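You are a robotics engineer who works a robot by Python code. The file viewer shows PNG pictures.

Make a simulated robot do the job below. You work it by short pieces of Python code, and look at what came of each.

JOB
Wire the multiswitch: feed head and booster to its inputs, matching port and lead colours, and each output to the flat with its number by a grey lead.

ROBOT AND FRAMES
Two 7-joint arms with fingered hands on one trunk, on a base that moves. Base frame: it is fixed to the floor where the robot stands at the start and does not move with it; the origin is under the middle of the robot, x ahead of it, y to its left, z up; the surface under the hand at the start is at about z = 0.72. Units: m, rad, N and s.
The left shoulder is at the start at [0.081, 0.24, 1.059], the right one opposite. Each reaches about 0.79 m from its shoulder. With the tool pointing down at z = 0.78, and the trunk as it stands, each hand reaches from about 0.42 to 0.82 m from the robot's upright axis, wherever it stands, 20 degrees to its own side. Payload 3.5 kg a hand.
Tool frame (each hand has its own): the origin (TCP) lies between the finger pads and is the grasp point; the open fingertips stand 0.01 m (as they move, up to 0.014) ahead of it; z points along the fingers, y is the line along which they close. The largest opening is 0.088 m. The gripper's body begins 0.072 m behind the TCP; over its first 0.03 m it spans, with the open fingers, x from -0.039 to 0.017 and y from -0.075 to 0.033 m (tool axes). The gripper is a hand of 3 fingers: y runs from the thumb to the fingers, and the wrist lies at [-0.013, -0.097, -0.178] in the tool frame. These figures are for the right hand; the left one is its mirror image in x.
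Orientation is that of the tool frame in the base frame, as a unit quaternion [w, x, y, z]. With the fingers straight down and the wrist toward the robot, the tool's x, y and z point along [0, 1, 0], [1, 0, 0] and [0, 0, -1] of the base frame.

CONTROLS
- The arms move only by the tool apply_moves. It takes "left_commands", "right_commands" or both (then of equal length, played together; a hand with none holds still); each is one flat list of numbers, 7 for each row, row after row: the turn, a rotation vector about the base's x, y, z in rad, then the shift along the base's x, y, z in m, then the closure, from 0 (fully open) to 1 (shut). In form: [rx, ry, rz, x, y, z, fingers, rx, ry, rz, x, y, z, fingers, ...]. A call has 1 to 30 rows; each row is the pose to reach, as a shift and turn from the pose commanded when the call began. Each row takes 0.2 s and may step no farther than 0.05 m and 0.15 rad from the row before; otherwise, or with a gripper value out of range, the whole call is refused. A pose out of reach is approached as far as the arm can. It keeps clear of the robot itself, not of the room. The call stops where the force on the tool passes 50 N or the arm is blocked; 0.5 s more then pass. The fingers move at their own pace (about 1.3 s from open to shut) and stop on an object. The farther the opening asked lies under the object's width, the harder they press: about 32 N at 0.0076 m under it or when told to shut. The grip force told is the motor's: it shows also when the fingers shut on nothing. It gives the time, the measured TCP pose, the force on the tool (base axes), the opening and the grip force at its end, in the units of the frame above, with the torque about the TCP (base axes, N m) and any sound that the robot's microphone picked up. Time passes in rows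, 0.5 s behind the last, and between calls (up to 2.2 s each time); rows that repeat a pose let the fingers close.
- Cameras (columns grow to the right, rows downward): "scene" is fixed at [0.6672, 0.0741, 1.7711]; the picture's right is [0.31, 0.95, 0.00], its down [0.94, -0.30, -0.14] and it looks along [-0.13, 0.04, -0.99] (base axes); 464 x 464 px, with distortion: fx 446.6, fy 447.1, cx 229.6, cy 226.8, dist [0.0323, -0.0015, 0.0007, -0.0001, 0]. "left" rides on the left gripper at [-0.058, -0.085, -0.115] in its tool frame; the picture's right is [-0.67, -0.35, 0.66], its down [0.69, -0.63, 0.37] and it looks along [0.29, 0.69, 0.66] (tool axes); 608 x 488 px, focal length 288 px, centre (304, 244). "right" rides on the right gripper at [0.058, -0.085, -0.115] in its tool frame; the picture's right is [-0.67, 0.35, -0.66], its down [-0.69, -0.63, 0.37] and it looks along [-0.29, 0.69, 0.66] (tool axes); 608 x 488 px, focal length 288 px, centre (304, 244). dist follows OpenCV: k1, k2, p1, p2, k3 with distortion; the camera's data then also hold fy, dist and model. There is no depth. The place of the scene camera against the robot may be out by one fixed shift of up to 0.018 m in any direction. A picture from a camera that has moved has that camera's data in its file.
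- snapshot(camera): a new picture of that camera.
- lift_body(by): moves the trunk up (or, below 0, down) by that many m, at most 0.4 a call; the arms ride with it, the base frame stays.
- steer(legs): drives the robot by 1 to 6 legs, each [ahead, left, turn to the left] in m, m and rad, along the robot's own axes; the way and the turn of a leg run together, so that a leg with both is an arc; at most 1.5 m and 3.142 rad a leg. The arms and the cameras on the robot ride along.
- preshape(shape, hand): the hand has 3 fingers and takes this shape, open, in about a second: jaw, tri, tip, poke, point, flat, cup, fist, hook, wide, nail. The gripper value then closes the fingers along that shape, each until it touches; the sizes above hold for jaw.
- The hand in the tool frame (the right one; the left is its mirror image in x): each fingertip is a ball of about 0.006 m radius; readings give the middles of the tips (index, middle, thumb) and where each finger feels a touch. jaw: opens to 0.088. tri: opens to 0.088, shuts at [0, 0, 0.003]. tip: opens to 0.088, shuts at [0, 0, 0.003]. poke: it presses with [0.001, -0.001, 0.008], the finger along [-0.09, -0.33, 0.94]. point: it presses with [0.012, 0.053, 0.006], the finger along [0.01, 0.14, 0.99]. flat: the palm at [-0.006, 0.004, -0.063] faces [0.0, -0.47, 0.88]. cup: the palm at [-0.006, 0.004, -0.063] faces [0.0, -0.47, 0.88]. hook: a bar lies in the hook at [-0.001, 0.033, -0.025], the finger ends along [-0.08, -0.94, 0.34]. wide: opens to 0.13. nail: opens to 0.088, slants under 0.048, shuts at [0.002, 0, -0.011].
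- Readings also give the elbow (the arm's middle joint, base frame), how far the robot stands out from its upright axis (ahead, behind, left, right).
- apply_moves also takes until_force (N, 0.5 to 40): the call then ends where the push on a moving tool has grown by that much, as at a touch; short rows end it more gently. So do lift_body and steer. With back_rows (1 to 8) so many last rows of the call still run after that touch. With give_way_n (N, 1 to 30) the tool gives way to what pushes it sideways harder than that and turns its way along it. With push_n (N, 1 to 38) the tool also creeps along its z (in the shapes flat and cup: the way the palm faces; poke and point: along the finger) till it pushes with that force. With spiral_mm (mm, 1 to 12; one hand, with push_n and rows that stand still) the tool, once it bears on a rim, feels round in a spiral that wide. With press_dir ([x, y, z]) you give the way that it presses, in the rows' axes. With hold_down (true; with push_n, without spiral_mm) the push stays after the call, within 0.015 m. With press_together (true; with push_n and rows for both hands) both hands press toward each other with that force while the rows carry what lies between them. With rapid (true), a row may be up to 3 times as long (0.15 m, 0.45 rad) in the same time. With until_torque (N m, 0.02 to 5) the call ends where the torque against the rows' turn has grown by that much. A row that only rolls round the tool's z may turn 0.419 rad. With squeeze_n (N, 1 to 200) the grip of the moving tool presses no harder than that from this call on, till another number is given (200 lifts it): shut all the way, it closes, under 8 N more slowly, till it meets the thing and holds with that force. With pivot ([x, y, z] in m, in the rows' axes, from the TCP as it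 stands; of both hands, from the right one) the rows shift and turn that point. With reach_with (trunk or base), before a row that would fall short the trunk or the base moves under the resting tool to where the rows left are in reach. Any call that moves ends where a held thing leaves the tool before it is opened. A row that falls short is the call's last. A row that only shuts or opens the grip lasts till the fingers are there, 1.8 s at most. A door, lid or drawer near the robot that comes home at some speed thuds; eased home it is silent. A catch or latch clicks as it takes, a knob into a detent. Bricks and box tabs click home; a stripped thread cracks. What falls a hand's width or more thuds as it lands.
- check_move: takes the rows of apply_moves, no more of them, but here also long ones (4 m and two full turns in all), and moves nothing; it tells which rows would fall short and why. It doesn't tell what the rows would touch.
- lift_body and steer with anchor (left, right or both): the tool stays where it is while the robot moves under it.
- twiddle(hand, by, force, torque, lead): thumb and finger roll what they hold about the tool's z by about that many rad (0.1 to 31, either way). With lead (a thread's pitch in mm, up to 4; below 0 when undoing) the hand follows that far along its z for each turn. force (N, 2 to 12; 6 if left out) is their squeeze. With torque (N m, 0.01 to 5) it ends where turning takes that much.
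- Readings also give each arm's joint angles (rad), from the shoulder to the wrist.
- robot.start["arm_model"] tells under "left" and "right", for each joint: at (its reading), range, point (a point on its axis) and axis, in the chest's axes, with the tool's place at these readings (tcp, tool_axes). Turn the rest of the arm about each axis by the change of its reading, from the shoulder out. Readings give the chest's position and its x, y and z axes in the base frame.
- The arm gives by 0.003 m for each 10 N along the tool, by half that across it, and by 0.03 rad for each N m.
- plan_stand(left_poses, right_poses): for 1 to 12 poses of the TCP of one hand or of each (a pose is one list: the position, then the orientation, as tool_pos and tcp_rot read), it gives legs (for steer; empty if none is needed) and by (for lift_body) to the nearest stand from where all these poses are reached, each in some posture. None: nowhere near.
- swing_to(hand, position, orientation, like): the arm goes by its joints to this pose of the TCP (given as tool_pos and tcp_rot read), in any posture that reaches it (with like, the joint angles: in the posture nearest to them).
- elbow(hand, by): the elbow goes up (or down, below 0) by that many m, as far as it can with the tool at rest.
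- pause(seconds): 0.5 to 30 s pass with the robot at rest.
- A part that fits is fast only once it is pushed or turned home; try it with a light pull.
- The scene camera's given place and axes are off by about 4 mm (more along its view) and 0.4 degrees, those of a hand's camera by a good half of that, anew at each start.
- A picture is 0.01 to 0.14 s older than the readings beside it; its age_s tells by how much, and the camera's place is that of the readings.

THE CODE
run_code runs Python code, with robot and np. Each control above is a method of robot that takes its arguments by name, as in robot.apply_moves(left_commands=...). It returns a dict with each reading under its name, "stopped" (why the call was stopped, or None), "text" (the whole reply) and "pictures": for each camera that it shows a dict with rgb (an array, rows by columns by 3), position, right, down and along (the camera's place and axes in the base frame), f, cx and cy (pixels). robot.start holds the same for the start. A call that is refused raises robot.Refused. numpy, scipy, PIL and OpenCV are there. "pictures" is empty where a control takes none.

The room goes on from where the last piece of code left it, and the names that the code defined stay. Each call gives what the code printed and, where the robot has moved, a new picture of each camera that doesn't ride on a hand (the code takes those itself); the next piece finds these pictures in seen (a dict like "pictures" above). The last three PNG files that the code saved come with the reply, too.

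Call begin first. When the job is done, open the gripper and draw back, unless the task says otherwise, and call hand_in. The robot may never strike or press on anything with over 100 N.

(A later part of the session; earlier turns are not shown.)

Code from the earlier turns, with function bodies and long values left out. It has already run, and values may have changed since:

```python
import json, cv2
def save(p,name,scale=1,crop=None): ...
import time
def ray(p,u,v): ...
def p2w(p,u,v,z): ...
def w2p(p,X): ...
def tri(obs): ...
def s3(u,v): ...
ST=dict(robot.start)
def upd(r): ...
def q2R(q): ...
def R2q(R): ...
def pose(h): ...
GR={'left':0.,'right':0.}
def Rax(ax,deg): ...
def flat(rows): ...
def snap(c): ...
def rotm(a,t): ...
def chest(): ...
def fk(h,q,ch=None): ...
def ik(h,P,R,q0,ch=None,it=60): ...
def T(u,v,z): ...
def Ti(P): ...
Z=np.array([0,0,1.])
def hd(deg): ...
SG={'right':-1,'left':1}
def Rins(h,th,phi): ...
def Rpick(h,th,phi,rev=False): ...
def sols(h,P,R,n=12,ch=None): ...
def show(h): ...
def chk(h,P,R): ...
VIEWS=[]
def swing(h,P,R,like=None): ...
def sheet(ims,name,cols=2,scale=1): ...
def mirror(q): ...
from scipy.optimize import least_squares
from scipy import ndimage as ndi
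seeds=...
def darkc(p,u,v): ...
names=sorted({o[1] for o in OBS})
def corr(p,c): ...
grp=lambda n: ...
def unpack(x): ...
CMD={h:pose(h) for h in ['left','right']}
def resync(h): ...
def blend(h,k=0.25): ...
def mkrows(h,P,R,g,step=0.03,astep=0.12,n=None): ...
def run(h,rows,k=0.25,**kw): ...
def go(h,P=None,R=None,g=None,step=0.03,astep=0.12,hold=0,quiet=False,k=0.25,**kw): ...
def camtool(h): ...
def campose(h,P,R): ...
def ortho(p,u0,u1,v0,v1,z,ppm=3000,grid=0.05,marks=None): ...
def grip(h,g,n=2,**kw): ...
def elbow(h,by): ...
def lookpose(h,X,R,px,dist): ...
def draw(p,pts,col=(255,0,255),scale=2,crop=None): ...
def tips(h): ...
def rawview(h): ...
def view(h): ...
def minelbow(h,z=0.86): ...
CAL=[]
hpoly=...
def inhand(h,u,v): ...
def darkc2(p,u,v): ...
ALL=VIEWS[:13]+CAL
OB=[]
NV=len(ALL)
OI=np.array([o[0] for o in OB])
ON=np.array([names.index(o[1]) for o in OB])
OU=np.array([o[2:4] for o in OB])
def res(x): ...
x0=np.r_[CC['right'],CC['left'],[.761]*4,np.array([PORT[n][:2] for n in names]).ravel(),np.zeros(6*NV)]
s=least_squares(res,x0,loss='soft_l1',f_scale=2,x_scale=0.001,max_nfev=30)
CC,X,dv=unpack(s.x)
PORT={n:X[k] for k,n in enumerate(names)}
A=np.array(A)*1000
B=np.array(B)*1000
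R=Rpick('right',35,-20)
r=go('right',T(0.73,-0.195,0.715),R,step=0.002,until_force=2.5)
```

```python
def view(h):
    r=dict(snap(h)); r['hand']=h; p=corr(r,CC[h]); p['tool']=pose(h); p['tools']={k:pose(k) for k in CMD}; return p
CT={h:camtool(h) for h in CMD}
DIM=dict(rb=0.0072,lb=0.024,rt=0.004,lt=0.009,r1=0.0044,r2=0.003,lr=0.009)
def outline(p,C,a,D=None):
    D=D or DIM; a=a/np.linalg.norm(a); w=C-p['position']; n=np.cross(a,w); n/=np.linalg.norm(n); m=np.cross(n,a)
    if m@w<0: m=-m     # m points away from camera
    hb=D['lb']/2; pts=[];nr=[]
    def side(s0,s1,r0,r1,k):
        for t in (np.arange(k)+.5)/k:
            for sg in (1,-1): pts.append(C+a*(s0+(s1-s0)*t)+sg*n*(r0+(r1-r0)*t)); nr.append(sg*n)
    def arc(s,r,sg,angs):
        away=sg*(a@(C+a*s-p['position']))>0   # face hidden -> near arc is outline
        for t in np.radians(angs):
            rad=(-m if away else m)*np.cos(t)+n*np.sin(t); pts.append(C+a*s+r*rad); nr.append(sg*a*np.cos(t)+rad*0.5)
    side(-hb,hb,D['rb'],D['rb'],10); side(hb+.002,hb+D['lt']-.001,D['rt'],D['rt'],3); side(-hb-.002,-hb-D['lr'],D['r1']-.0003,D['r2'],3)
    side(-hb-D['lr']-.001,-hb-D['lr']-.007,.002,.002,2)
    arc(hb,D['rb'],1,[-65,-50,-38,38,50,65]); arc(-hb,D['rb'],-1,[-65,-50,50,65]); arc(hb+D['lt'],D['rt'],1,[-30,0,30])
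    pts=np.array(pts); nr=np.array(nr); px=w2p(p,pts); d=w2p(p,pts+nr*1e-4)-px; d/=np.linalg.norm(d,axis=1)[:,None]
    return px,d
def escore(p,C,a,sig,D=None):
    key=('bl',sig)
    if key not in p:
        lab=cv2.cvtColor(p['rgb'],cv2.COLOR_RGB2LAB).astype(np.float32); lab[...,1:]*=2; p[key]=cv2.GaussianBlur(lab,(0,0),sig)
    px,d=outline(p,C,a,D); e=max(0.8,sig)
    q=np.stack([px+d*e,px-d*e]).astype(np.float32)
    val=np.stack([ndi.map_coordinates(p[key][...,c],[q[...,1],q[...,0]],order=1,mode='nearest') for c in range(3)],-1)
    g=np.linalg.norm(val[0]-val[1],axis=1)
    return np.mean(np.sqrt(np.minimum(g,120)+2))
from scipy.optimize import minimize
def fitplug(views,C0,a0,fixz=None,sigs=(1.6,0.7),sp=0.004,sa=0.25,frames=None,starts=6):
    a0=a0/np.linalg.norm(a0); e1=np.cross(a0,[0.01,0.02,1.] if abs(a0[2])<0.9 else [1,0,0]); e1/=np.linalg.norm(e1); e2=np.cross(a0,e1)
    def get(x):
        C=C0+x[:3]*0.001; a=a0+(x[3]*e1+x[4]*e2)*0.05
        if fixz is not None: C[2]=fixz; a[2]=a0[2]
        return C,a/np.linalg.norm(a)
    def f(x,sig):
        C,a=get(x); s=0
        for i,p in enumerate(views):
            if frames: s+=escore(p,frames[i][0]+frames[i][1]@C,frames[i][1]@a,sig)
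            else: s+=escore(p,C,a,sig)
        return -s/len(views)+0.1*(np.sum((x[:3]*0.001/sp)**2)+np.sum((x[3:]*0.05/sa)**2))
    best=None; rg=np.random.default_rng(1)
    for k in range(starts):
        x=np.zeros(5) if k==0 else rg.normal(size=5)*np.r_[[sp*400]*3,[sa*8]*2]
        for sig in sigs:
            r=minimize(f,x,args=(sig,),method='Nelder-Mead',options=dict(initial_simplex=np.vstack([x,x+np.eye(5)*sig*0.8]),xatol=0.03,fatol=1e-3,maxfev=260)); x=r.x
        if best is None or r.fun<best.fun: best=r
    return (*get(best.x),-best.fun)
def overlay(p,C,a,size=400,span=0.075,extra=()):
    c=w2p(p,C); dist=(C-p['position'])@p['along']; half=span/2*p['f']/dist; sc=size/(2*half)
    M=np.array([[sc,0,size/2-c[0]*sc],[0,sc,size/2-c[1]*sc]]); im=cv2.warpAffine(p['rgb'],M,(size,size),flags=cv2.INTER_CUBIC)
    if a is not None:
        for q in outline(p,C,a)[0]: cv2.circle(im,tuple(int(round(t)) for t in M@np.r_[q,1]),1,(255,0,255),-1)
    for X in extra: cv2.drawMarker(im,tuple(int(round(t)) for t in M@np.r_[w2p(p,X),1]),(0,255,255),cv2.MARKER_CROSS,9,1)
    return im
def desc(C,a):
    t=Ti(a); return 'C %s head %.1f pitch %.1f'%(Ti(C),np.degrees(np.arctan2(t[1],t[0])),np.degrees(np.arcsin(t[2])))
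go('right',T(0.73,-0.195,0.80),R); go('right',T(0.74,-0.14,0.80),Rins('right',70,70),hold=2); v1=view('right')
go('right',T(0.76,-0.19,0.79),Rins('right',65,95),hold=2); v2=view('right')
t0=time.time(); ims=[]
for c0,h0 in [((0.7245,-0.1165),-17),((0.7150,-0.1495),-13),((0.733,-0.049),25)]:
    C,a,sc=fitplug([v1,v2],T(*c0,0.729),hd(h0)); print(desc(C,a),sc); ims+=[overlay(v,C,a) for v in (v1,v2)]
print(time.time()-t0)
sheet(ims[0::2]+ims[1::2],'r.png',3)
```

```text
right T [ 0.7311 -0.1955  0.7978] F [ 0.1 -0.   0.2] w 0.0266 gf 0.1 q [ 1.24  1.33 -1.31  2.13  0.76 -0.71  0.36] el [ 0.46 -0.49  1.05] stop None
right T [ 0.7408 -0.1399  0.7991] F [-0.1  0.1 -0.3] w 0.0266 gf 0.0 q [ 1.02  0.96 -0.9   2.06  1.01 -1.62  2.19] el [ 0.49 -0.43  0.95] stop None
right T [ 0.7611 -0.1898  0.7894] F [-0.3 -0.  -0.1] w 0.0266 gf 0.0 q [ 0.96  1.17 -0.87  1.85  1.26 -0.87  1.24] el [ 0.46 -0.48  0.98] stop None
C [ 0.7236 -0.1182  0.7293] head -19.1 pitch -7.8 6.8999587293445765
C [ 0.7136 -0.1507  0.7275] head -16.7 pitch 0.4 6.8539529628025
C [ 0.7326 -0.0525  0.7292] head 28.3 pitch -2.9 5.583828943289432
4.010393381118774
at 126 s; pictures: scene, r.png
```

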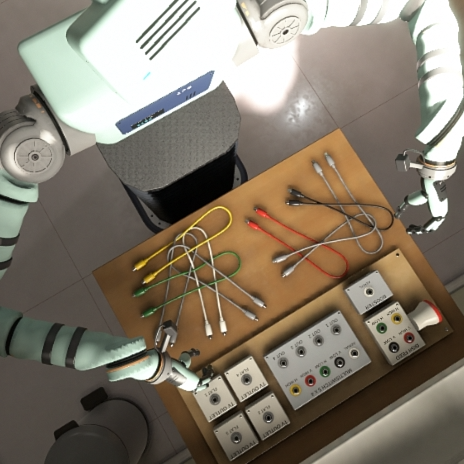

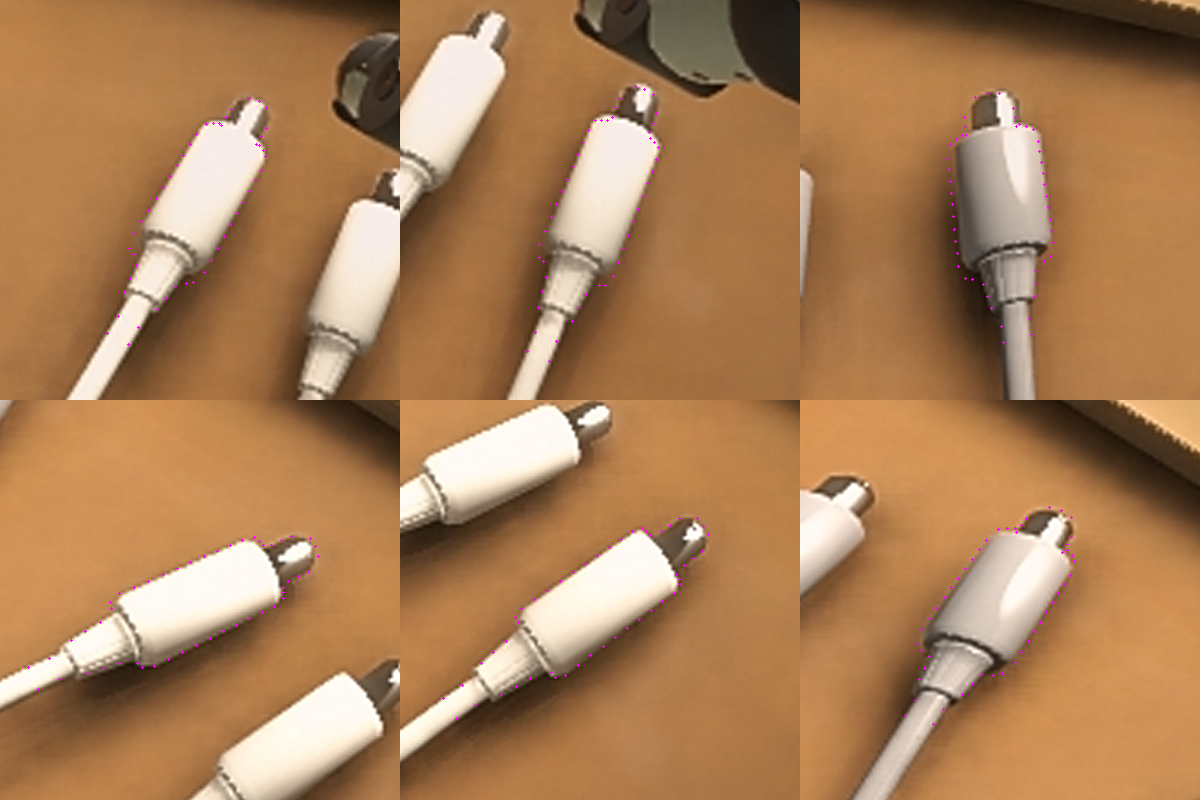

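```python
DIM['rb']=0.007
ZT=0.7205
def gof(w): return 1-(w+0.0005)/0.088
def head(a): t=Ti(a); return np.degrees(np.arctan2(t[1],t[0]))
def pickpose(h,C,a,th=35,roll=6,back=0.0035):
    ph=head(a); ah=hd(ph); R=Rpick(h,th,ph)
    Rr=Rax(ah,roll)
    if (Rr@R[:,1])[2]<0: Rr=Rr.T
    R=Rr@R
    P=np.array(C,float)-ah*back; P[2]=ZT+0.0137-0.0185*np.sin(np.radians(roll))
    yh=np.cross(Z,ah); P=P-yh*(yh@(R@np.array([0,0,0.003])))
    return P,R
Cw1,aw1,sc=fitplug([v1,v2],T(0.7236,-0.1182,0.7293),hd(-19)-0.13*Z,starts=2); print(desc(Cw1,aw1))
PP,RP=pickpose('right',Cw1,aw1)
print(chk('right',PP+0.05*Z,RP))
go('right',T(0.74,-0.15,0.81),Rins('right',70,90))
go('right',PP+0.05*Z,RP,g=gof(0.026))
go('right',PP+0.012*Z,RP,hold=1)
v3=view('right'); C,a,sc=fitplug([v3],Cw1,aw1,fixz=Cw1[2],starts=2); print(desc(C,a),sc)
save(overlay(v3,Cw1,aw1,700,0.12,tips('right')),'r.png')
```

```text
C [ 0.7235 -0.1183  0.7295] head -19.1 pitch -7.9
every row is in reach
right T [ 0.7403 -0.1516  0.8091] F [ 0.   0.9 -0.8] w 0.0266 gf 0.0 q [ 1.03  1.1  -0.89  2.02  1.12 -1.21  1.66] el [ 0.48 -0.46  0.98] stop None
right T [ 0.7188 -0.1178  0.7818] F [-0.3 -0.6 -0.9] w 0.0266 gf 0.1 q [ 1.12  1.11 -1.21  2.13  0.6  -0.86  0.52] el [ 0.48 -0.45  0.99] stop None
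right T [ 0.7192 -0.1177  0.743 ] F [-0.1 -0.2  0.5] w 0.0266 gf 0.0 q [ 1.05  1.05 -1.23  2.05  0.47 -0.8   0.53] el [ 0.48 -0.45  0.97] stop None
C [ 0.7206 -0.117   0.7295] head -17.5 pitch -8.0 5.734146439805008
at 130 s; pictures: scene, r.png
```

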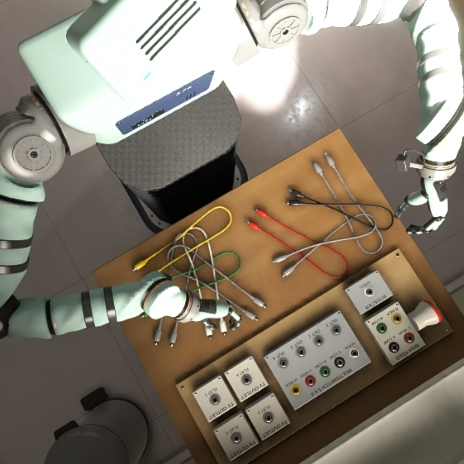

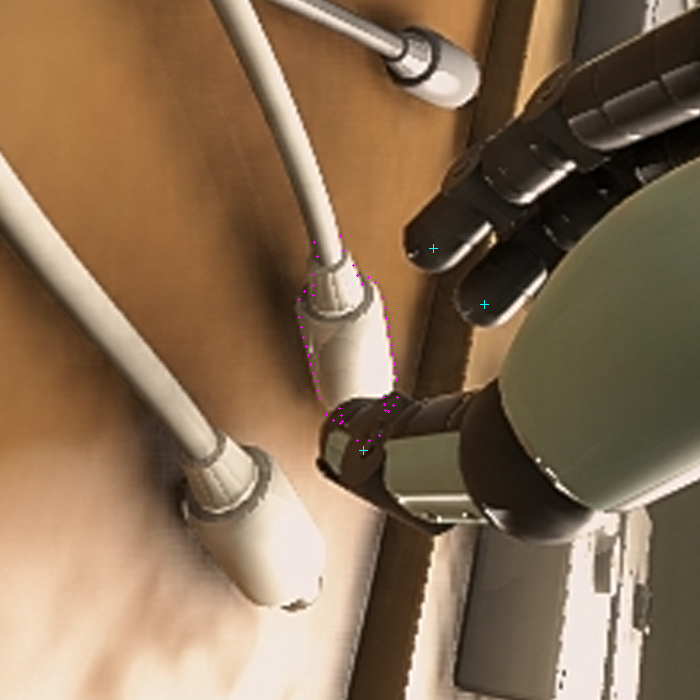

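```python
def touch(h): 
    import re
    m=re.search(h+r'_touch: (.*)',ST['text']); return m.group(1) if m else None
r=go('right',PP-0.002*Z,RP,step=0.002,until_force=2.0); print(touch('right'))
go('right',CMD['right'][0]+0.0007*Z,quiet=True,k=0)
r=grip('right',1.0,n=3); show('right'); print(touch('right'),ST['right_fingertips'])
Pg,Rg=pose('right')
v4=view('right')
go('right',CMD['right'][0]+0.05*Z,step=0.008,hold=1); print(touch('right'),ST['right_fingertips'])
v5=view('right')
sheet([overlay(v4,Cw1,aw1,600,0.1,[]),overlay(v5,Cw1+pose('right')[0]-Pg,aw1,600,0.1,tips('right'))],'r.png')
```

```text
right T [ 0.7221 -0.1173  0.7321] F [0.8 0.  0.2] w 0.0271 gf 0.0 q [ 1.03  1.03 -1.23  2.02  0.44 -0.78  0.52] el [ 0.48 -0.45  0.96] stop stopped in row 7 (right hand): the force on the tool changed by as much as was asked; the commanded pose now lies on the row's line, as far along as the tool got
[-, -, [0.0024, -0.0229, 0.009]]
right T [ 0.7202 -0.1167  0.7315] F [-0.1 -0.4  0.3] w 0.0058 gf 31.9 q [ 1.03  1.03 -1.23  2.02  0.44 -0.78  0.52] el [ 0.48 -0.44  0.96] stop None
[[0.0042, 0.0081, 0.0026], [-0.0094, 0.0048, 0.0085], [0.0002, -0.0065, 0.0013]] [[0.0049, 0.0095, 0.0031], [-0.0103, 0.0074, 0.0027], [-0.001, -0.0101, 0.0006]]
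right T [ 0.72   -0.1175  0.7835] F [ 0.5 -0.  -0.7] w 0.0053 gf 22.5 q [ 1.13  1.11 -1.21  2.13  0.6  -0.86  0.52] el [ 0.49 -0.45  0.99] stop None
[[0.0062, 0.0077, 0.0032], [-0.0049, -0.001, 0.0033], [0.0009, -0.0051, 0.0017]] [[0.0071, 0.0092, 0.0022], [-0.0089, -0.0027, -0.0007], [0.0003, -0.0079, 0.0013]]
at 138 s; pictures: scene, r.png
```

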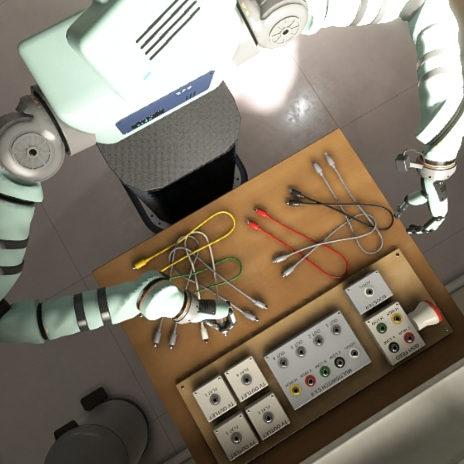

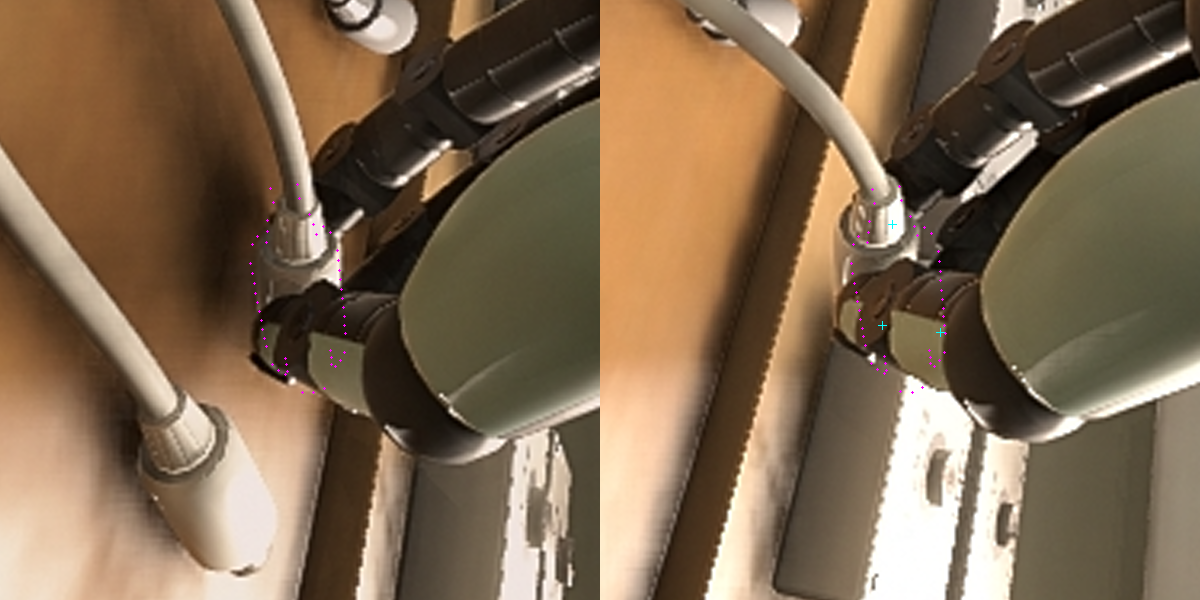

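```python
X=pose('right')[0]
R=Rins('left',30,-115); P=lookpose('left',X,R,(470,230),0.23); print(Ti(P),chk('left',P+0.03*Z,R))
go('left',T(0.76,0.15,0.86),Rins('left',45,-105))
P[2]=max(P[2],0.79)
go('left',P,R,hold=1); vl=view('left')
save(overlay(vl,X,None,800,0.16,tips('right')),'l.png')
```

```text
[ 0.7535 -0.0034  0.7537] every row is in reach
left T [0.7582 0.1523 0.8599] F [ 0.2 -0.7 -0.6] w 0.0216 gf 0.1 q [ 0.78  0.89 -0.34  1.74  1.76 -1.16  0.87] el [0.45 0.44 0.91] stop stopped in row 6 (right hand): the held thing left the tool; the commanded pose is now the measured one
left T [ 0.7542 -0.0057  0.7913] F [ 0.4 -0.3 -0.6] w 0.0216 gf 0.0 q [ 0.85  0.46 -0.48  1.4   1.82 -1.05  0.55] el [0.48 0.32 0.85] stop None
at 141 s; pictures: scene, l.png
```

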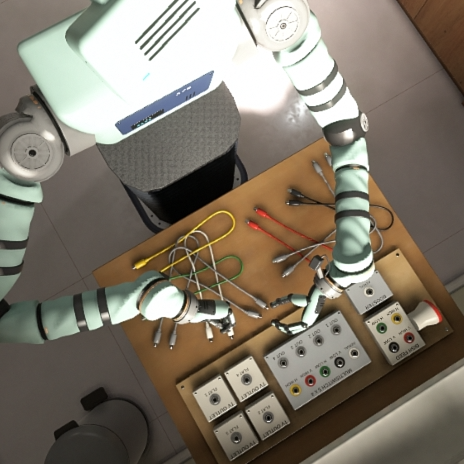

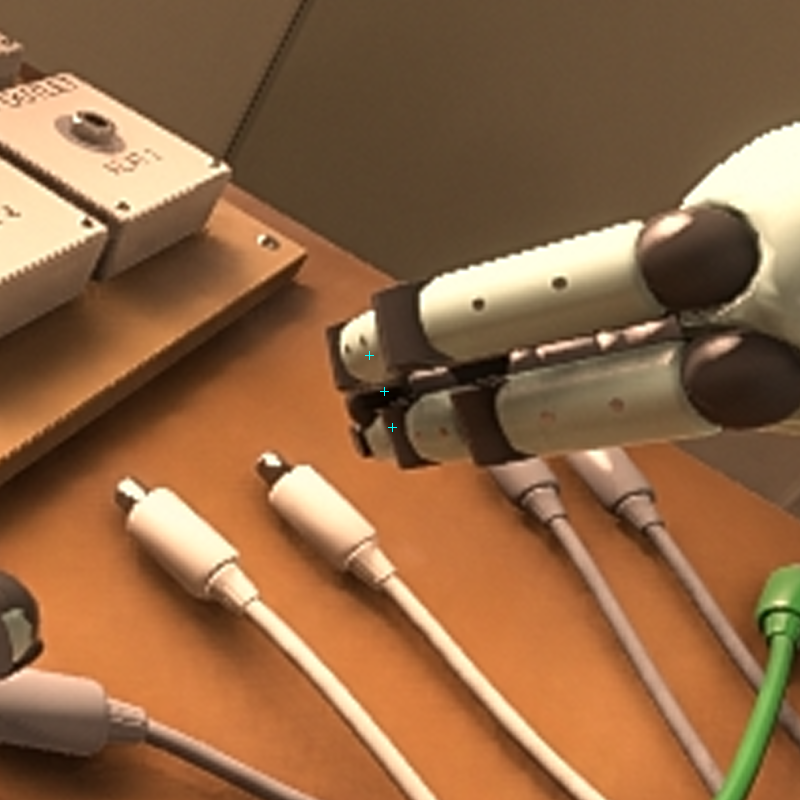

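```python
def shape(h,s):
    r=upd(robot.preshape(shape=s,hand=h)); GR[h]=0.; return r
resync('right')
go('left',T(0.76,0.10,0.85),Rins('left',40,-110))
PM=T(0.74,-0.08,0.87); RM=Rins('right',20,55)
go('right',T(0.72,-0.12,0.86),g=0.7)
go('right',PM,RM)
R=Rins('left',35,-110); P=lookpose('left',PM,R,(470,200),0.20)
go('left',P,R,hold=1)
ims=[]
for s_ in ['jaw','tip','nail']:
    shape('right',s_)
    for w in (0.026,0.014):
        grip('right',gof(w),n=3); print(s_,ST['right_gripper_width'],ST['right_fingertips'])
        vl=view('left'); ims.append(overlay(vl,PM+RM@[0,0,-0.015],None,400,0.11,tips('right')))
sheet(ims[0::2]+ims[1::2],'l.png',3)
```

```text
left T [0.7609 0.0997 0.8506] F [0.3 0.1 0.1] w 0.0216 gf 0.1 q [ 0.84  0.76 -0.39  1.64  1.81 -1.15  0.78] el [0.47 0.41 0.89] stop None
right T [ 0.7204 -0.1199  0.8585] F [-0.1 -0.9 -0.5] w 0.0243 gf 0.1 q [ 1.3   1.22 -1.18  2.23  0.86 -0.93  0.51] el [ 0.49 -0.46  1.04] stop None
right T [ 0.7415 -0.0787  0.8694] F [ 0.2 -0.3  0.1] w 0.0251 gf 0.1 q [ 0.44  0.37 -0.38  2.18  0.25 -1.14  2.14] el [ 0.37 -0.33  0.78] stop None
left T [0.7592 0.0138 0.8234] F [-0.   0.3  0.3] w 0.0216 gf 0.0 q [ 0.87  0.57 -0.49  1.57  1.64 -1.02  0.8 ] el [0.48 0.35 0.86] stop None
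jaw 0.0248 [[0.0052, 0.0187, 0.0025], [-0.01, 0.0186, 0.0027], [0.0003, -0.0199, 0.0028]]
jaw 0.0152 [[0.0046, 0.0122, 0.0034], [-0.0097, 0.0128, 0.0029], [0.0001, -0.0137, 0.0021]]
tip 0.0264 [[0.0001, 0.0183, 0.003], [-0.0082, -0.0027, -0.0395], [-0.0001, -0.0199, 0.0019]]
tip 0.0142 [[0.0003, 0.0126, 0.0033], [-0.0069, -0.003, -0.0403], [-0.001, -0.0138, 0.0019]]
nail 0.0269 [[0.0024, 0.0184, -0.0097], [-0.0081, -0.0025, -0.0386], [0.0015, -0.0201, -0.011]]
nail 0.0144 [[0.002, 0.0129, -0.0099], [-0.0077, -0.0029, -0.04], [0.0018, -0.0144, -0.0115]]
at 163 s; pictures: scene, l.png
```

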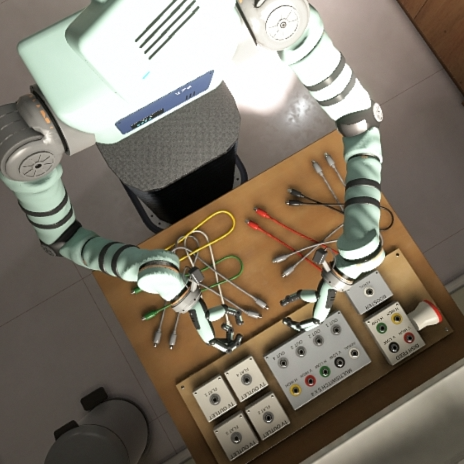

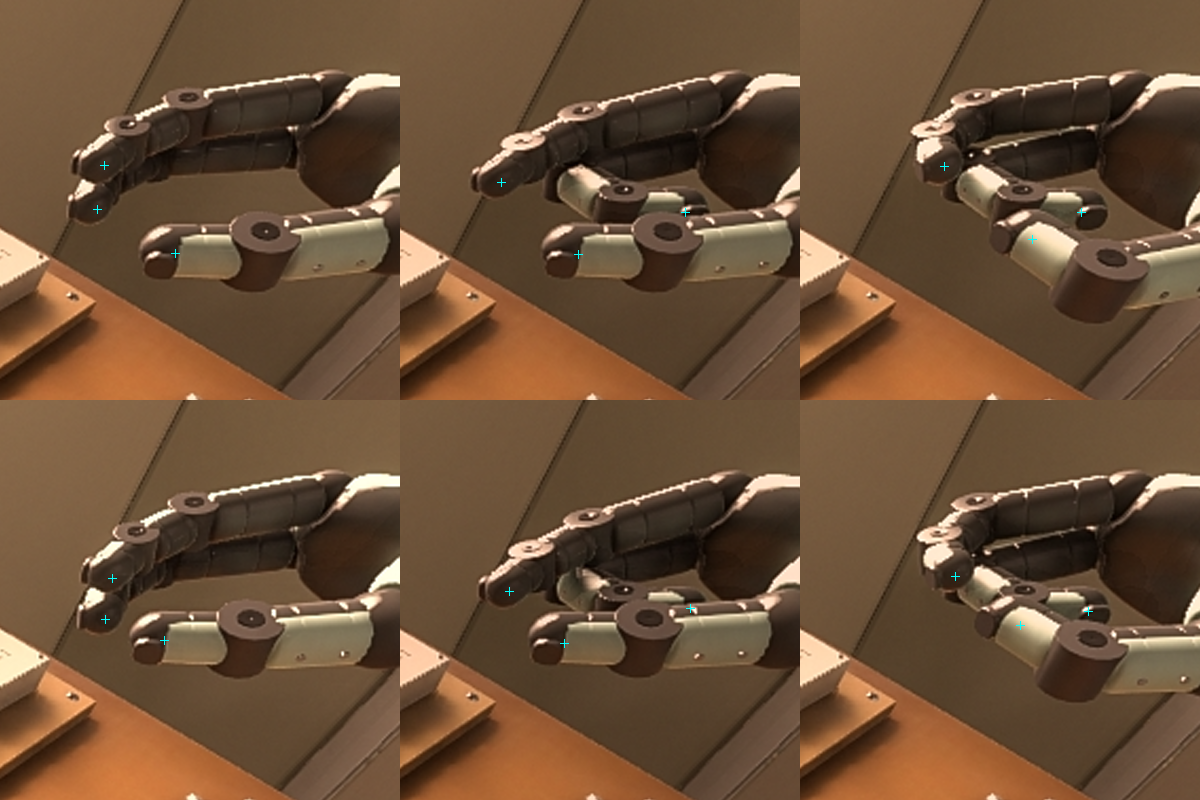

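```python
shape('right','tip'); grip('right',gof(0.026))
minelbow('right')
go('left',T(0.76,0.12,0.85),Rins('left',45,-110),hold=1)
go('right',T(0.74,-0.12,0.81),Rins('right',70,70),hold=2); v1=view('right')
go('right',T(0.76,-0.18,0.80),Rins('right',65,95),hold=2); v2=view('right')
save(ortho(v1,0.66,0.78,-0.2,0.0,0.728,5000,0.02),'r.png')
```

```text
right T [ 0.7418 -0.0804  0.8691] F [ 0.9 -0.3  0.5] w 0.028 gf 0.1 q [ 0.82  0.9  -0.9   2.21  0.16 -1.26  2.97] el [ 0.46 -0.43  0.9 ] stop None
left T [0.7598 0.1191 0.8506] F [-0.2  0.8 -0.2] w 0.0216 gf 0.0 q [ 0.84  0.82 -0.4   1.67  1.8  -1.18  0.79] el [0.47 0.42 0.9 ] stop None
right T [ 0.7412 -0.1195  0.811 ] F [-0.4 -1.   0.3] w 0.028 gf 0.1 q [ 1.15  0.96 -1.01  2.06  1.06 -1.62  2.28] el [ 0.51 -0.42  0.97] stop None
right T [ 0.7602 -0.1799  0.8001] F [ 0.7  0.3 -0.1] w 0.028 gf 0.0 q [ 1.07  1.21 -1.    1.87  1.25 -0.83  1.32] el [ 0.47 -0.47  1.  ] stop None
at 172 s; pictures: scene, r.png
```

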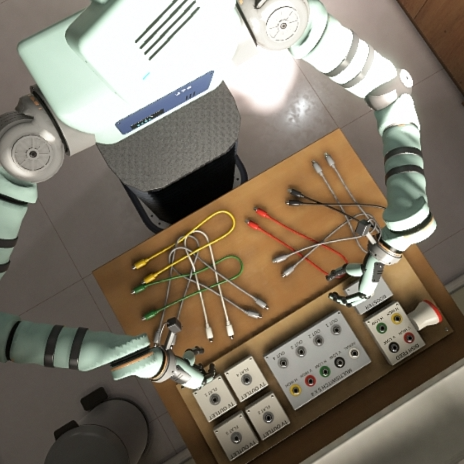

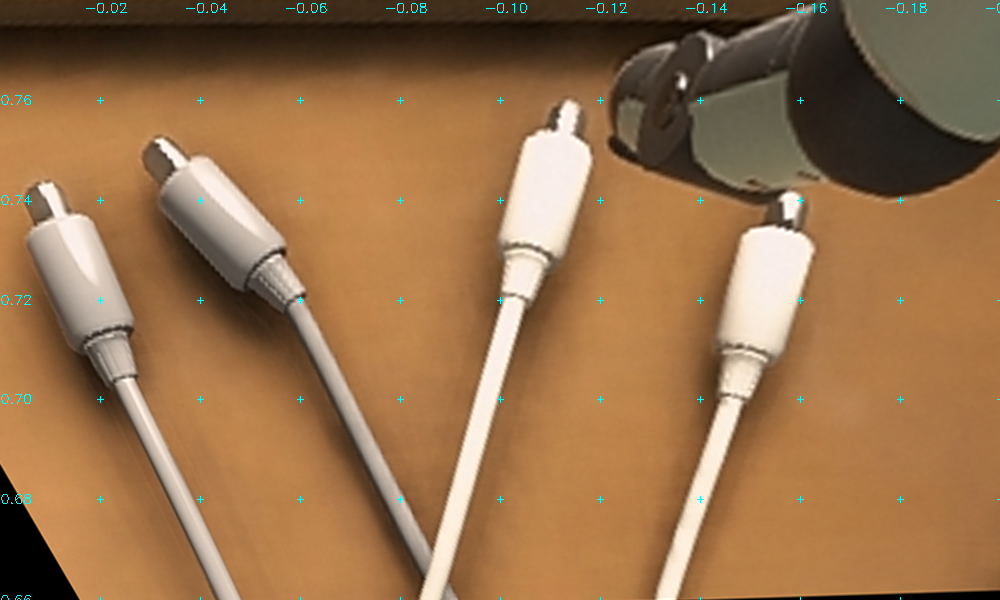

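```python
def pickpose(h,C,a,th=38,roll=0,back=0.001):
    ph=head(a); ah=hd(ph); R=Rpick(h,th,ph)
    Rr=Rax(ah,abs(roll))
    if (Rr@R[:,1])[2]*roll<0: Rr=Rr.T
    R=Rr@R
    G=np.array(C,float)-ah*back; G[2]=ZT+0.008
    return G-R@np.array([0,0,0.003]),R
Cw1,aw1,sc=fitplug([v1,v2],T(0.740,-0.109,0.728),hd(-15),starts=3); print(desc(Cw1,aw1),sc)
PP,RP=pickpose('right',Cw1,aw1)
go('right',PP+0.05*Z,RP)
go('right',PP+0.01*Z,RP,hold=1)
r=go('right',PP-0.004*Z,RP,step=0.002,until_force=3.0); print(touch('right'),[Ti(t) for t in tips('right')])
v3=view('right')
r=grip('right',1.0,n=4,squeeze_n=10); show('right'); print(touch('right'),ST['right_fingertips'])
Pg,Rg=pose('right'); v4=view('right')
go('right',CMD['right'][0]+0.02*Z,step=0.005,hold=1); print(touch('right'),ST['right_fingertips'])
v5=view('right'); d5=pose('right')[0]-Pg
upd(robot.pause(seconds=8)); show('right'); print(touch('right'),ST['right_fingertips']); v6=view('right')
sheet([overlay(v3,Cw1,aw1,450,0.08),overlay(v4,Cw1,aw1,450,0.08),overlay(v5,Cw1+d5,aw1,450,0.08),overlay(v6,Cw1+d5,aw1,450,0.08)],'r.png')
```

```text
C [ 0.7385 -0.1082  0.7307] head -16.2 pitch -10.3 7.306450631038801
right T [ 0.7354 -0.1056  0.7801] F [ 0.1 -0.4  0.8] w 0.028 gf 0.1 q [ 1.24  1.04 -1.29  2.06  0.68 -0.91  0.43] el [ 0.51 -0.43  1.  ] stop None
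right T [ 0.7351 -0.1073  0.7409] F [-0.8  0.2 -0.6] w 0.028 gf 0.1 q [ 1.15  0.99 -1.29  1.99  0.56 -0.86  0.42] el [ 0.5  -0.43  0.97] stop None
right T [ 0.7355 -0.1085  0.73  ] F [ 0.2 -0.7  1.2] w 0.0281 gf 0.0 q [ 1.12  0.98 -1.29  1.96  0.53 -0.84  0.41] el [ 0.5  -0.43  0.96] stop stopped in row 8 (right hand): the force on the tool changed by as much as was asked; the commanded pose now lies on the row's line, as far along as the tool got
[[0.0027, 0.0203, 0.0095], -, [0.0029, -0.0225, 0.0103]] [array([ 0.7428, -0.0918,  0.7285]), array([ 0.717 , -0.1062,  0.7663]), array([ 0.7317, -0.1278,  0.7286])]
right T [ 0.7359 -0.1078  0.7295] F [ 0.2  0.3 -0.4] w 0.0117 gf 10.4 q [ 1.13  0.98 -1.29  1.96  0.54 -0.84  0.42] el [ 0.5  -0.43  0.96] stop None
[[-0.0006, 0.0074, 0.0033], -, [0.0005, -0.007, 0.0031]] [[0.0, 0.01, 0.0032], [-0.007, -0.0028, -0.04], [0.0003, -0.012, 0.0012]]
right T [ 0.7362 -0.1083  0.7508] F [ 0.4 -0.2  0.3] w 0.0111 gf 4.1 q [ 1.16  1.   -1.29  2.    0.6  -0.87  0.42] el [ 0.51 -0.43  0.98] stop None
[[-0.0004, 0.0072, 0.0017], -, [0.0005, -0.0066, 0.002]] [[0.0, 0.0104, 0.0035], [-0.0077, -0.003, -0.0462], [0.0003, -0.012, 0.0012]]
right T [ 0.7361 -0.1083  0.7506] F [-0.9  0.9 -0.9] w 0.0125 gf 4.4 q [ 1.16  1.   -1.29  2.    0.6  -0.87  0.42] el [ 0.51 -0.43  0.97] stop None
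[[-0.0004, 0.0069, 0.0021], -, [0.0003, -0.0075, 0.0006]] [[0.0, 0.0104, 0.0035], [-0.0077, -0.003, -0.0462], [0.0003, -0.012, 0.0012]]
at 190 s; pictures: scene, r.png
```

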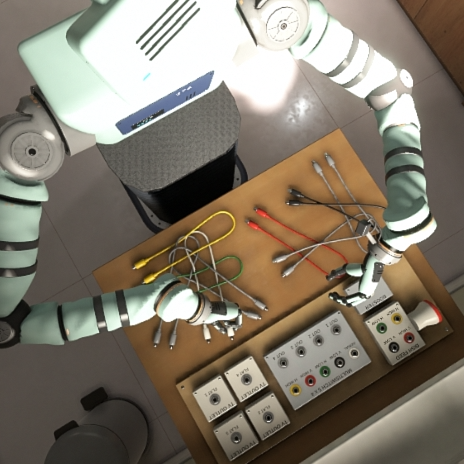

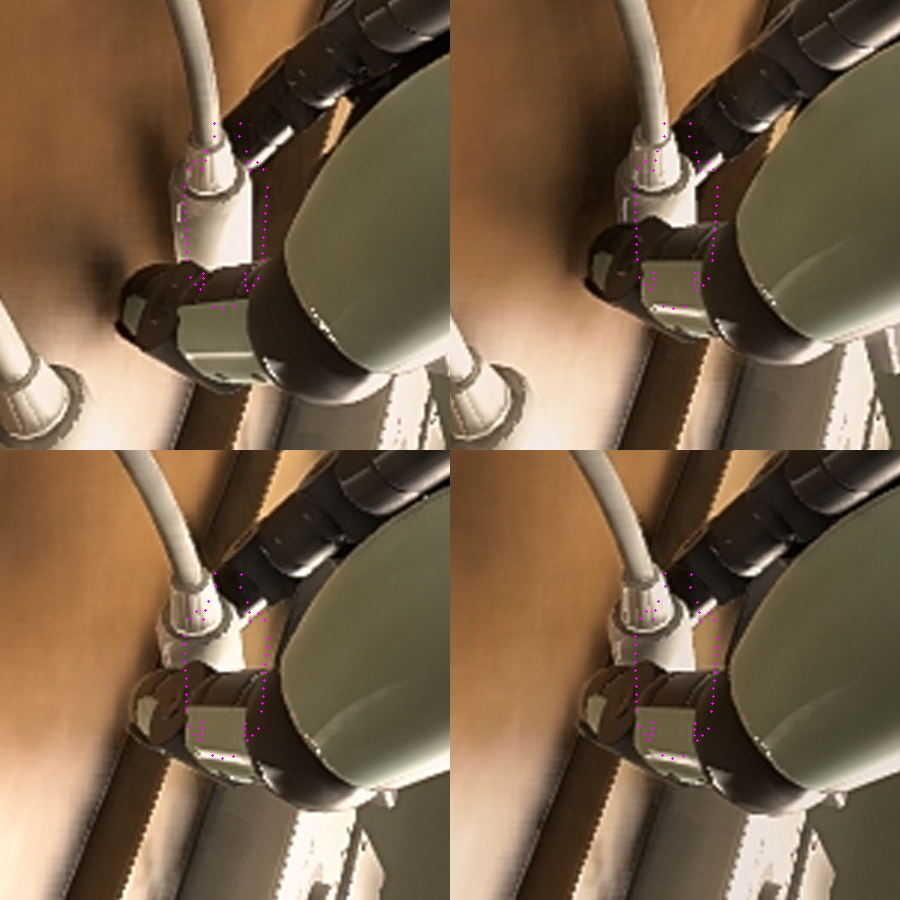

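```python
r=grip('right',1.0,n=4,squeeze_n=25); show('right'); print(touch('right'),ST['right_fingertips'])
go('right',CMD['right'][0]+0.03*Z,step=0.006,hold=1); print(touch('right'),ST['right_fingertips'])
X=pose('right')[0]
R=Rins('left',30,-115); P=lookpose('left',X,R,(470,230),0.23); P[2]=max(P[2],0.79); print(Ti(P))
go('left',P,R,hold=1); vl=view('left'); vr=view('right')
P_,R_=pose('right'); C0=P_+R_@[0,0,0.003]; a0=R_@np.array([-np.cos(0.5),0,np.sin(0.5)])
sheet([overlay(vl,C0,a0,600,0.14),overlay(vr,C0,a0,600,0.1)],'l.png')
```

```text
right T [ 0.7361 -0.1083  0.7506] F [ 0.2 -0.4 -0.1] w 0.0105 gf 10.7 q [ 1.16  1.   -1.29  2.    0.6  -0.87  0.42] el [ 0.51 -0.43  0.97] stop None
[[0.0004, 0.0068, 0.0019], -, [0.0, -0.0062, 0.0023]] [[0.0013, 0.0097, 0.0025], [-0.0065, -0.0022, -0.0497], [0.0016, -0.01, 0.002]]
right T [ 0.7361 -0.108   0.7796] F [-0.4  0.1  0. ] w 0.0104 gf 11.2 q [ 1.22  1.04 -1.27  2.06  0.69 -0.92  0.42] el [ 0.51 -0.44  0.99] stop None
[[-0.0002, 0.0067, 0.002], -, [-0.0001, -0.0058, 0.0019]] [[0.0013, 0.0097, 0.0025], [-0.0065, -0.0022, -0.0497], [0.0016, -0.01, 0.002]]
[0.7695 0.006  0.79  ]
left T [0.769  0.0053 0.7916] F [-0.7 -0.  -0.2] w 0.0216 gf 0.1 q [ 0.89  0.46 -0.46  1.32  1.87 -1.08  0.5 ] el [0.49 0.32 0.85] stop None
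at 195 s; pictures: scene, l.png
```

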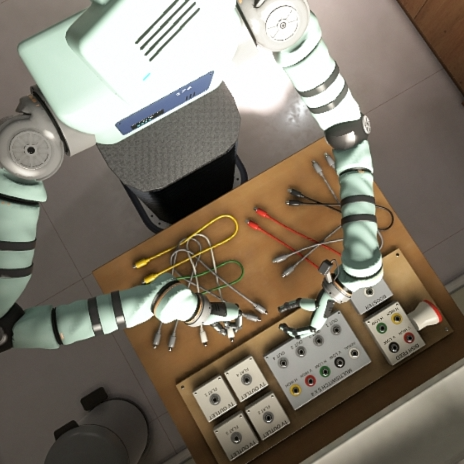

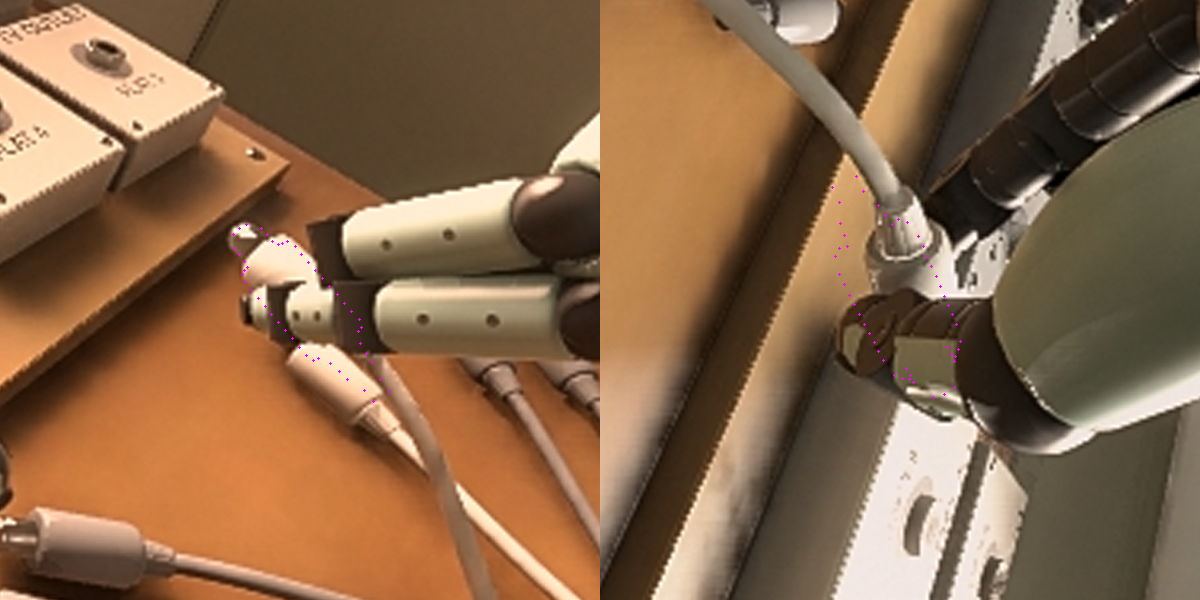

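```python
def inh(h,C,a,tool=None):
    P,R=tool or pose(h); c=R.T@(C-P); t=R.T@a
    return 'inhand c %s th %.1f yaw %.1f'%(np.round(c*1000,1),np.degrees(np.arctan2(t[2],SG[h]*t[0])),np.degrees(np.arcsin(t[1])))
a0=R_@np.array([-np.cos(0.7),0,np.sin(0.7)])
C,a,sc=fitplug([vl,vr],C0,a0,sp=0.003); print(desc(C,a),inh('right',C,a),sc)
ims=[overlay(vl,C,a,400,0.08),overlay(vr,C,a,400,0.08)]
go('left',T(0.76,0.12,0.85),Rins('left',40,-110))
r=grip('right',1.0,n=3,squeeze_n=200); show('right')
# lift and pitch down 45 deg
Rp=Rax(R_[:,1],45)@R_
if (Rp@R_.T@a)[2]>a[2]: Rp=Rax(R_[:,1],-45)@R_
Rp=Rax('z',-30)@Rp
P1=T(0.76,-0.09,0.86); print(chk('right',P1,Rp))
go('right',P1,Rp,step=0.012,astep=0.08,hold=2); print(touch('right'))
X=pose('right')[0]
R=Rins('left',30,-115); P=lookpose('left',X,R,(470,230),0.23); print(Ti(P))
go('left',P,R,hold=1); vl=view('left'); vr=view('right')
P2,R2=pose('right'); C2=P2+R2@R_.T@(C-P_); a2=R2@R_.T@a
ims+=[overlay(vl,C2,a2,400,0.08),overlay(vr,C2,a2,400,0.08)]
sheet(ims,'l.png'); save(vr,'r.png',1.5)
```

```text
C [ 0.7391 -0.1077  0.7802] head -18.6 pitch -0.4 inhand c [-2.1  1.1  1.1] th 38.4 yaw -2.7 5.583761912202511
left T [0.7583 0.1211 0.8513] F [0.6 0.5 0.9] w 0.0216 gf 0.0 q [ 0.82  0.82 -0.38  1.64  1.87 -1.15  0.74] el [0.46 0.42 0.9 ] stop None
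right T [ 0.7367 -0.1085  0.7794] F [ 0.  -0.7 -0.1] w 0.01 gf 14.2 q [ 1.22  1.04 -1.27  2.06  0.69 -0.92  0.41] el [ 0.51 -0.44  0.99] stop None
every row is in reach
right T [ 0.7598 -0.0894  0.8592] F [ 0.2 -0.2 -0.5] w 0.01 gf 14.7 q [ 1.49  1.03 -1.2   1.75  1.7  -1.    0.61] el [ 0.54 -0.41  1.06] stop None
[[0.0002, 0.0055, 0.0019], -, [-0.0007, -0.0072, 0.0009]]
[0.7933 0.0247 0.8294]
left T [0.7936 0.0234 0.8306] F [-0.7  0.2  0.9] w 0.0216 gf 0.1 q [ 0.98  0.52 -0.44  1.28  1.95 -1.14  0.54] el [0.51 0.33 0.88] stop None
at 202 s; pictures: scene, l.png, r.png
```

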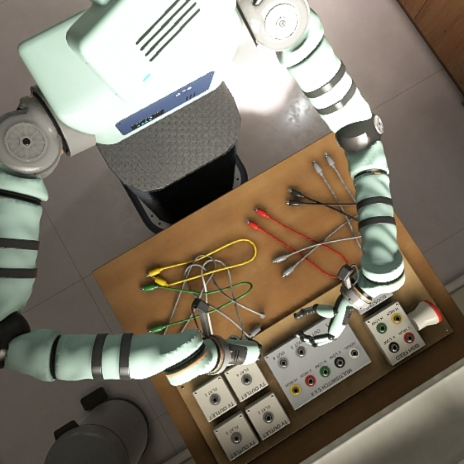

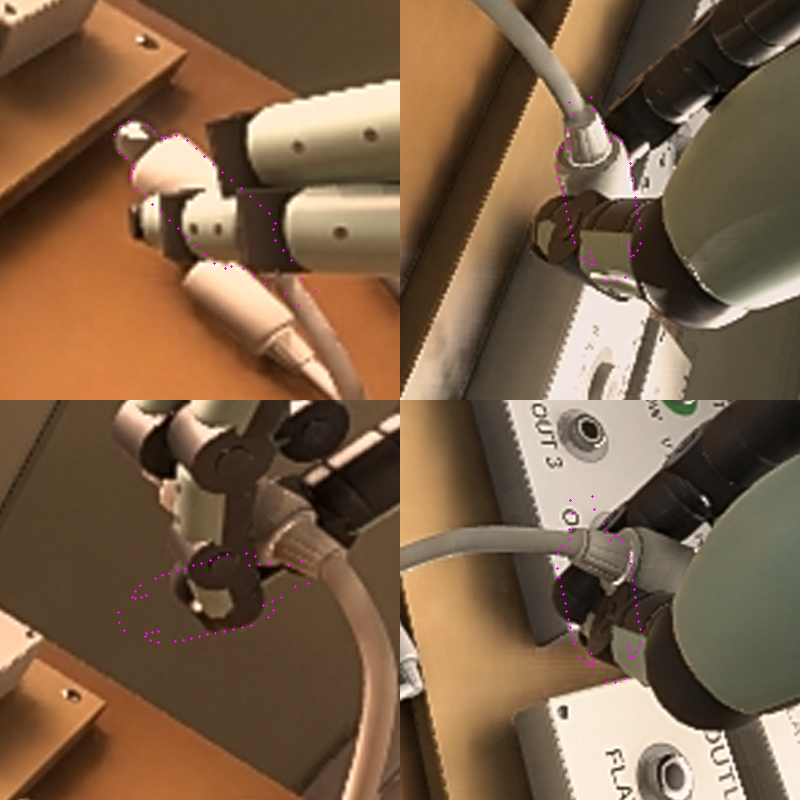

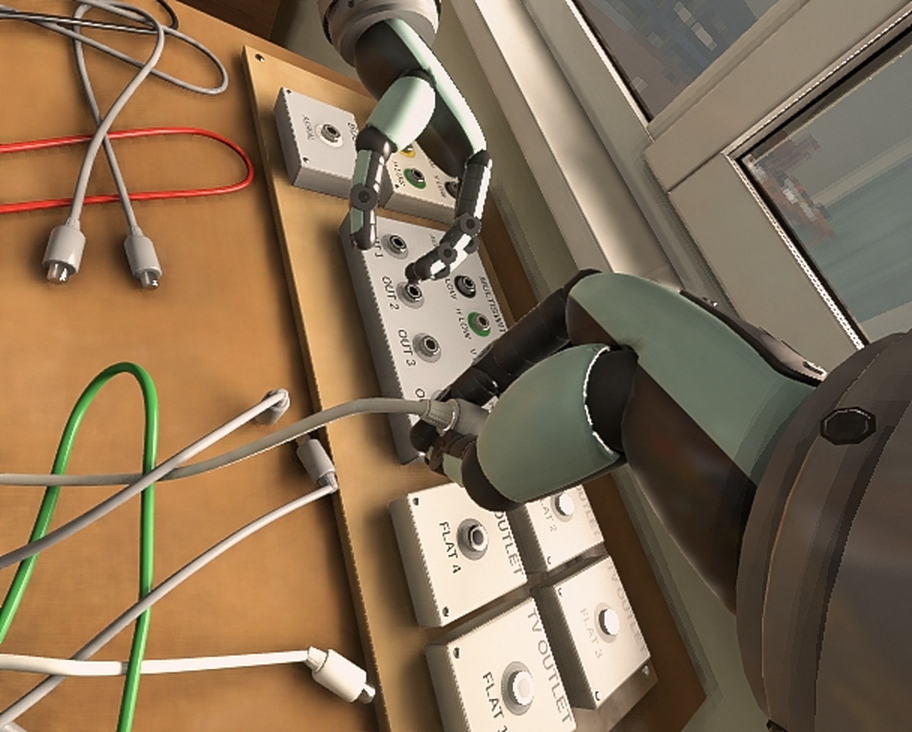

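```python
S=snap('scene'); save(S,'s.png',6,(120,220,290,380))
go('left',T(0.72,0.12,0.88),Rins('left',60,-120))
for th,phi in [(70,-150),(60,-150),(60,-165),(80,-140)]:
    R=Rins('left',th,phi); P=lookpose('left',T(0.63,-0.12,0.73),R,(440,200),0.30); print(th,phi,Ti(P),chk('left',P,R))
```

```text
left T [0.7199 0.1199 0.8789] F [ 0.1 -0.4  0.4] w 0.0216 gf 0.1 q [ 0.94  0.95 -0.48  1.87  1.8  -1.34  0.86] el [0.48 0.44 0.94] stop None
70 -150 [0.7043 0.0172 0.8194] every row is in reach
60 -150 [0.716  0.0239 0.795 ] every row is in reach
60 -165 [ 0.7503 -0.0032  0.795 ] every row is in reach
80 -140 [0.6659 0.0167 0.8412] every row is in reach
at 204 s; pictures: scene, s.png
```

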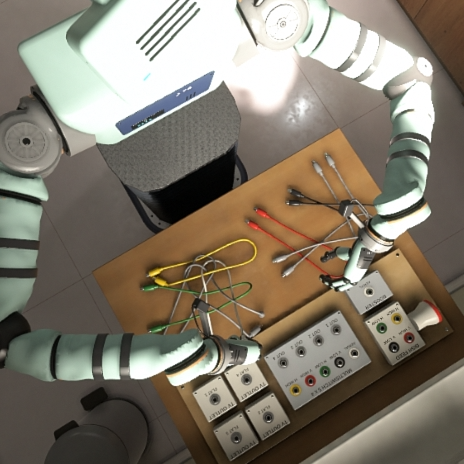

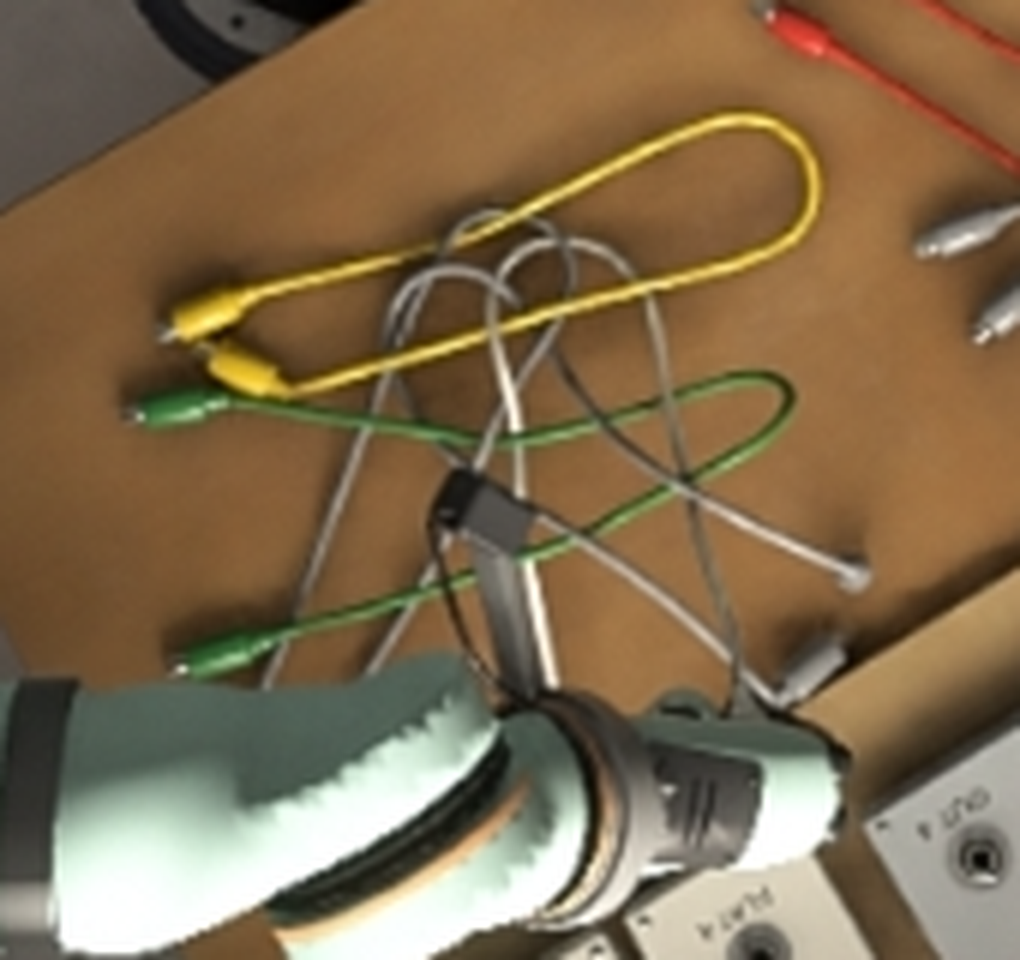

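```python
R=Rins('left',70,-150); P=lookpose('left',T(0.63,-0.12,0.73),R,(440,200),0.32)+[0,0,0.0]
go('left',P,R,hold=1); vl=view('left'); save(vl,'l.png',3,(230,40,608,400))
```

```text
left T [0.7064 0.0308 0.8327] F [0.1 1.  0. ] w 0.0216 gf 0.1 q [ 1.1   0.66 -0.65  1.66  1.86 -1.5   0.43] el [0.53 0.36 0.92] stop None
at 205 s; pictures: scene, l.png
```

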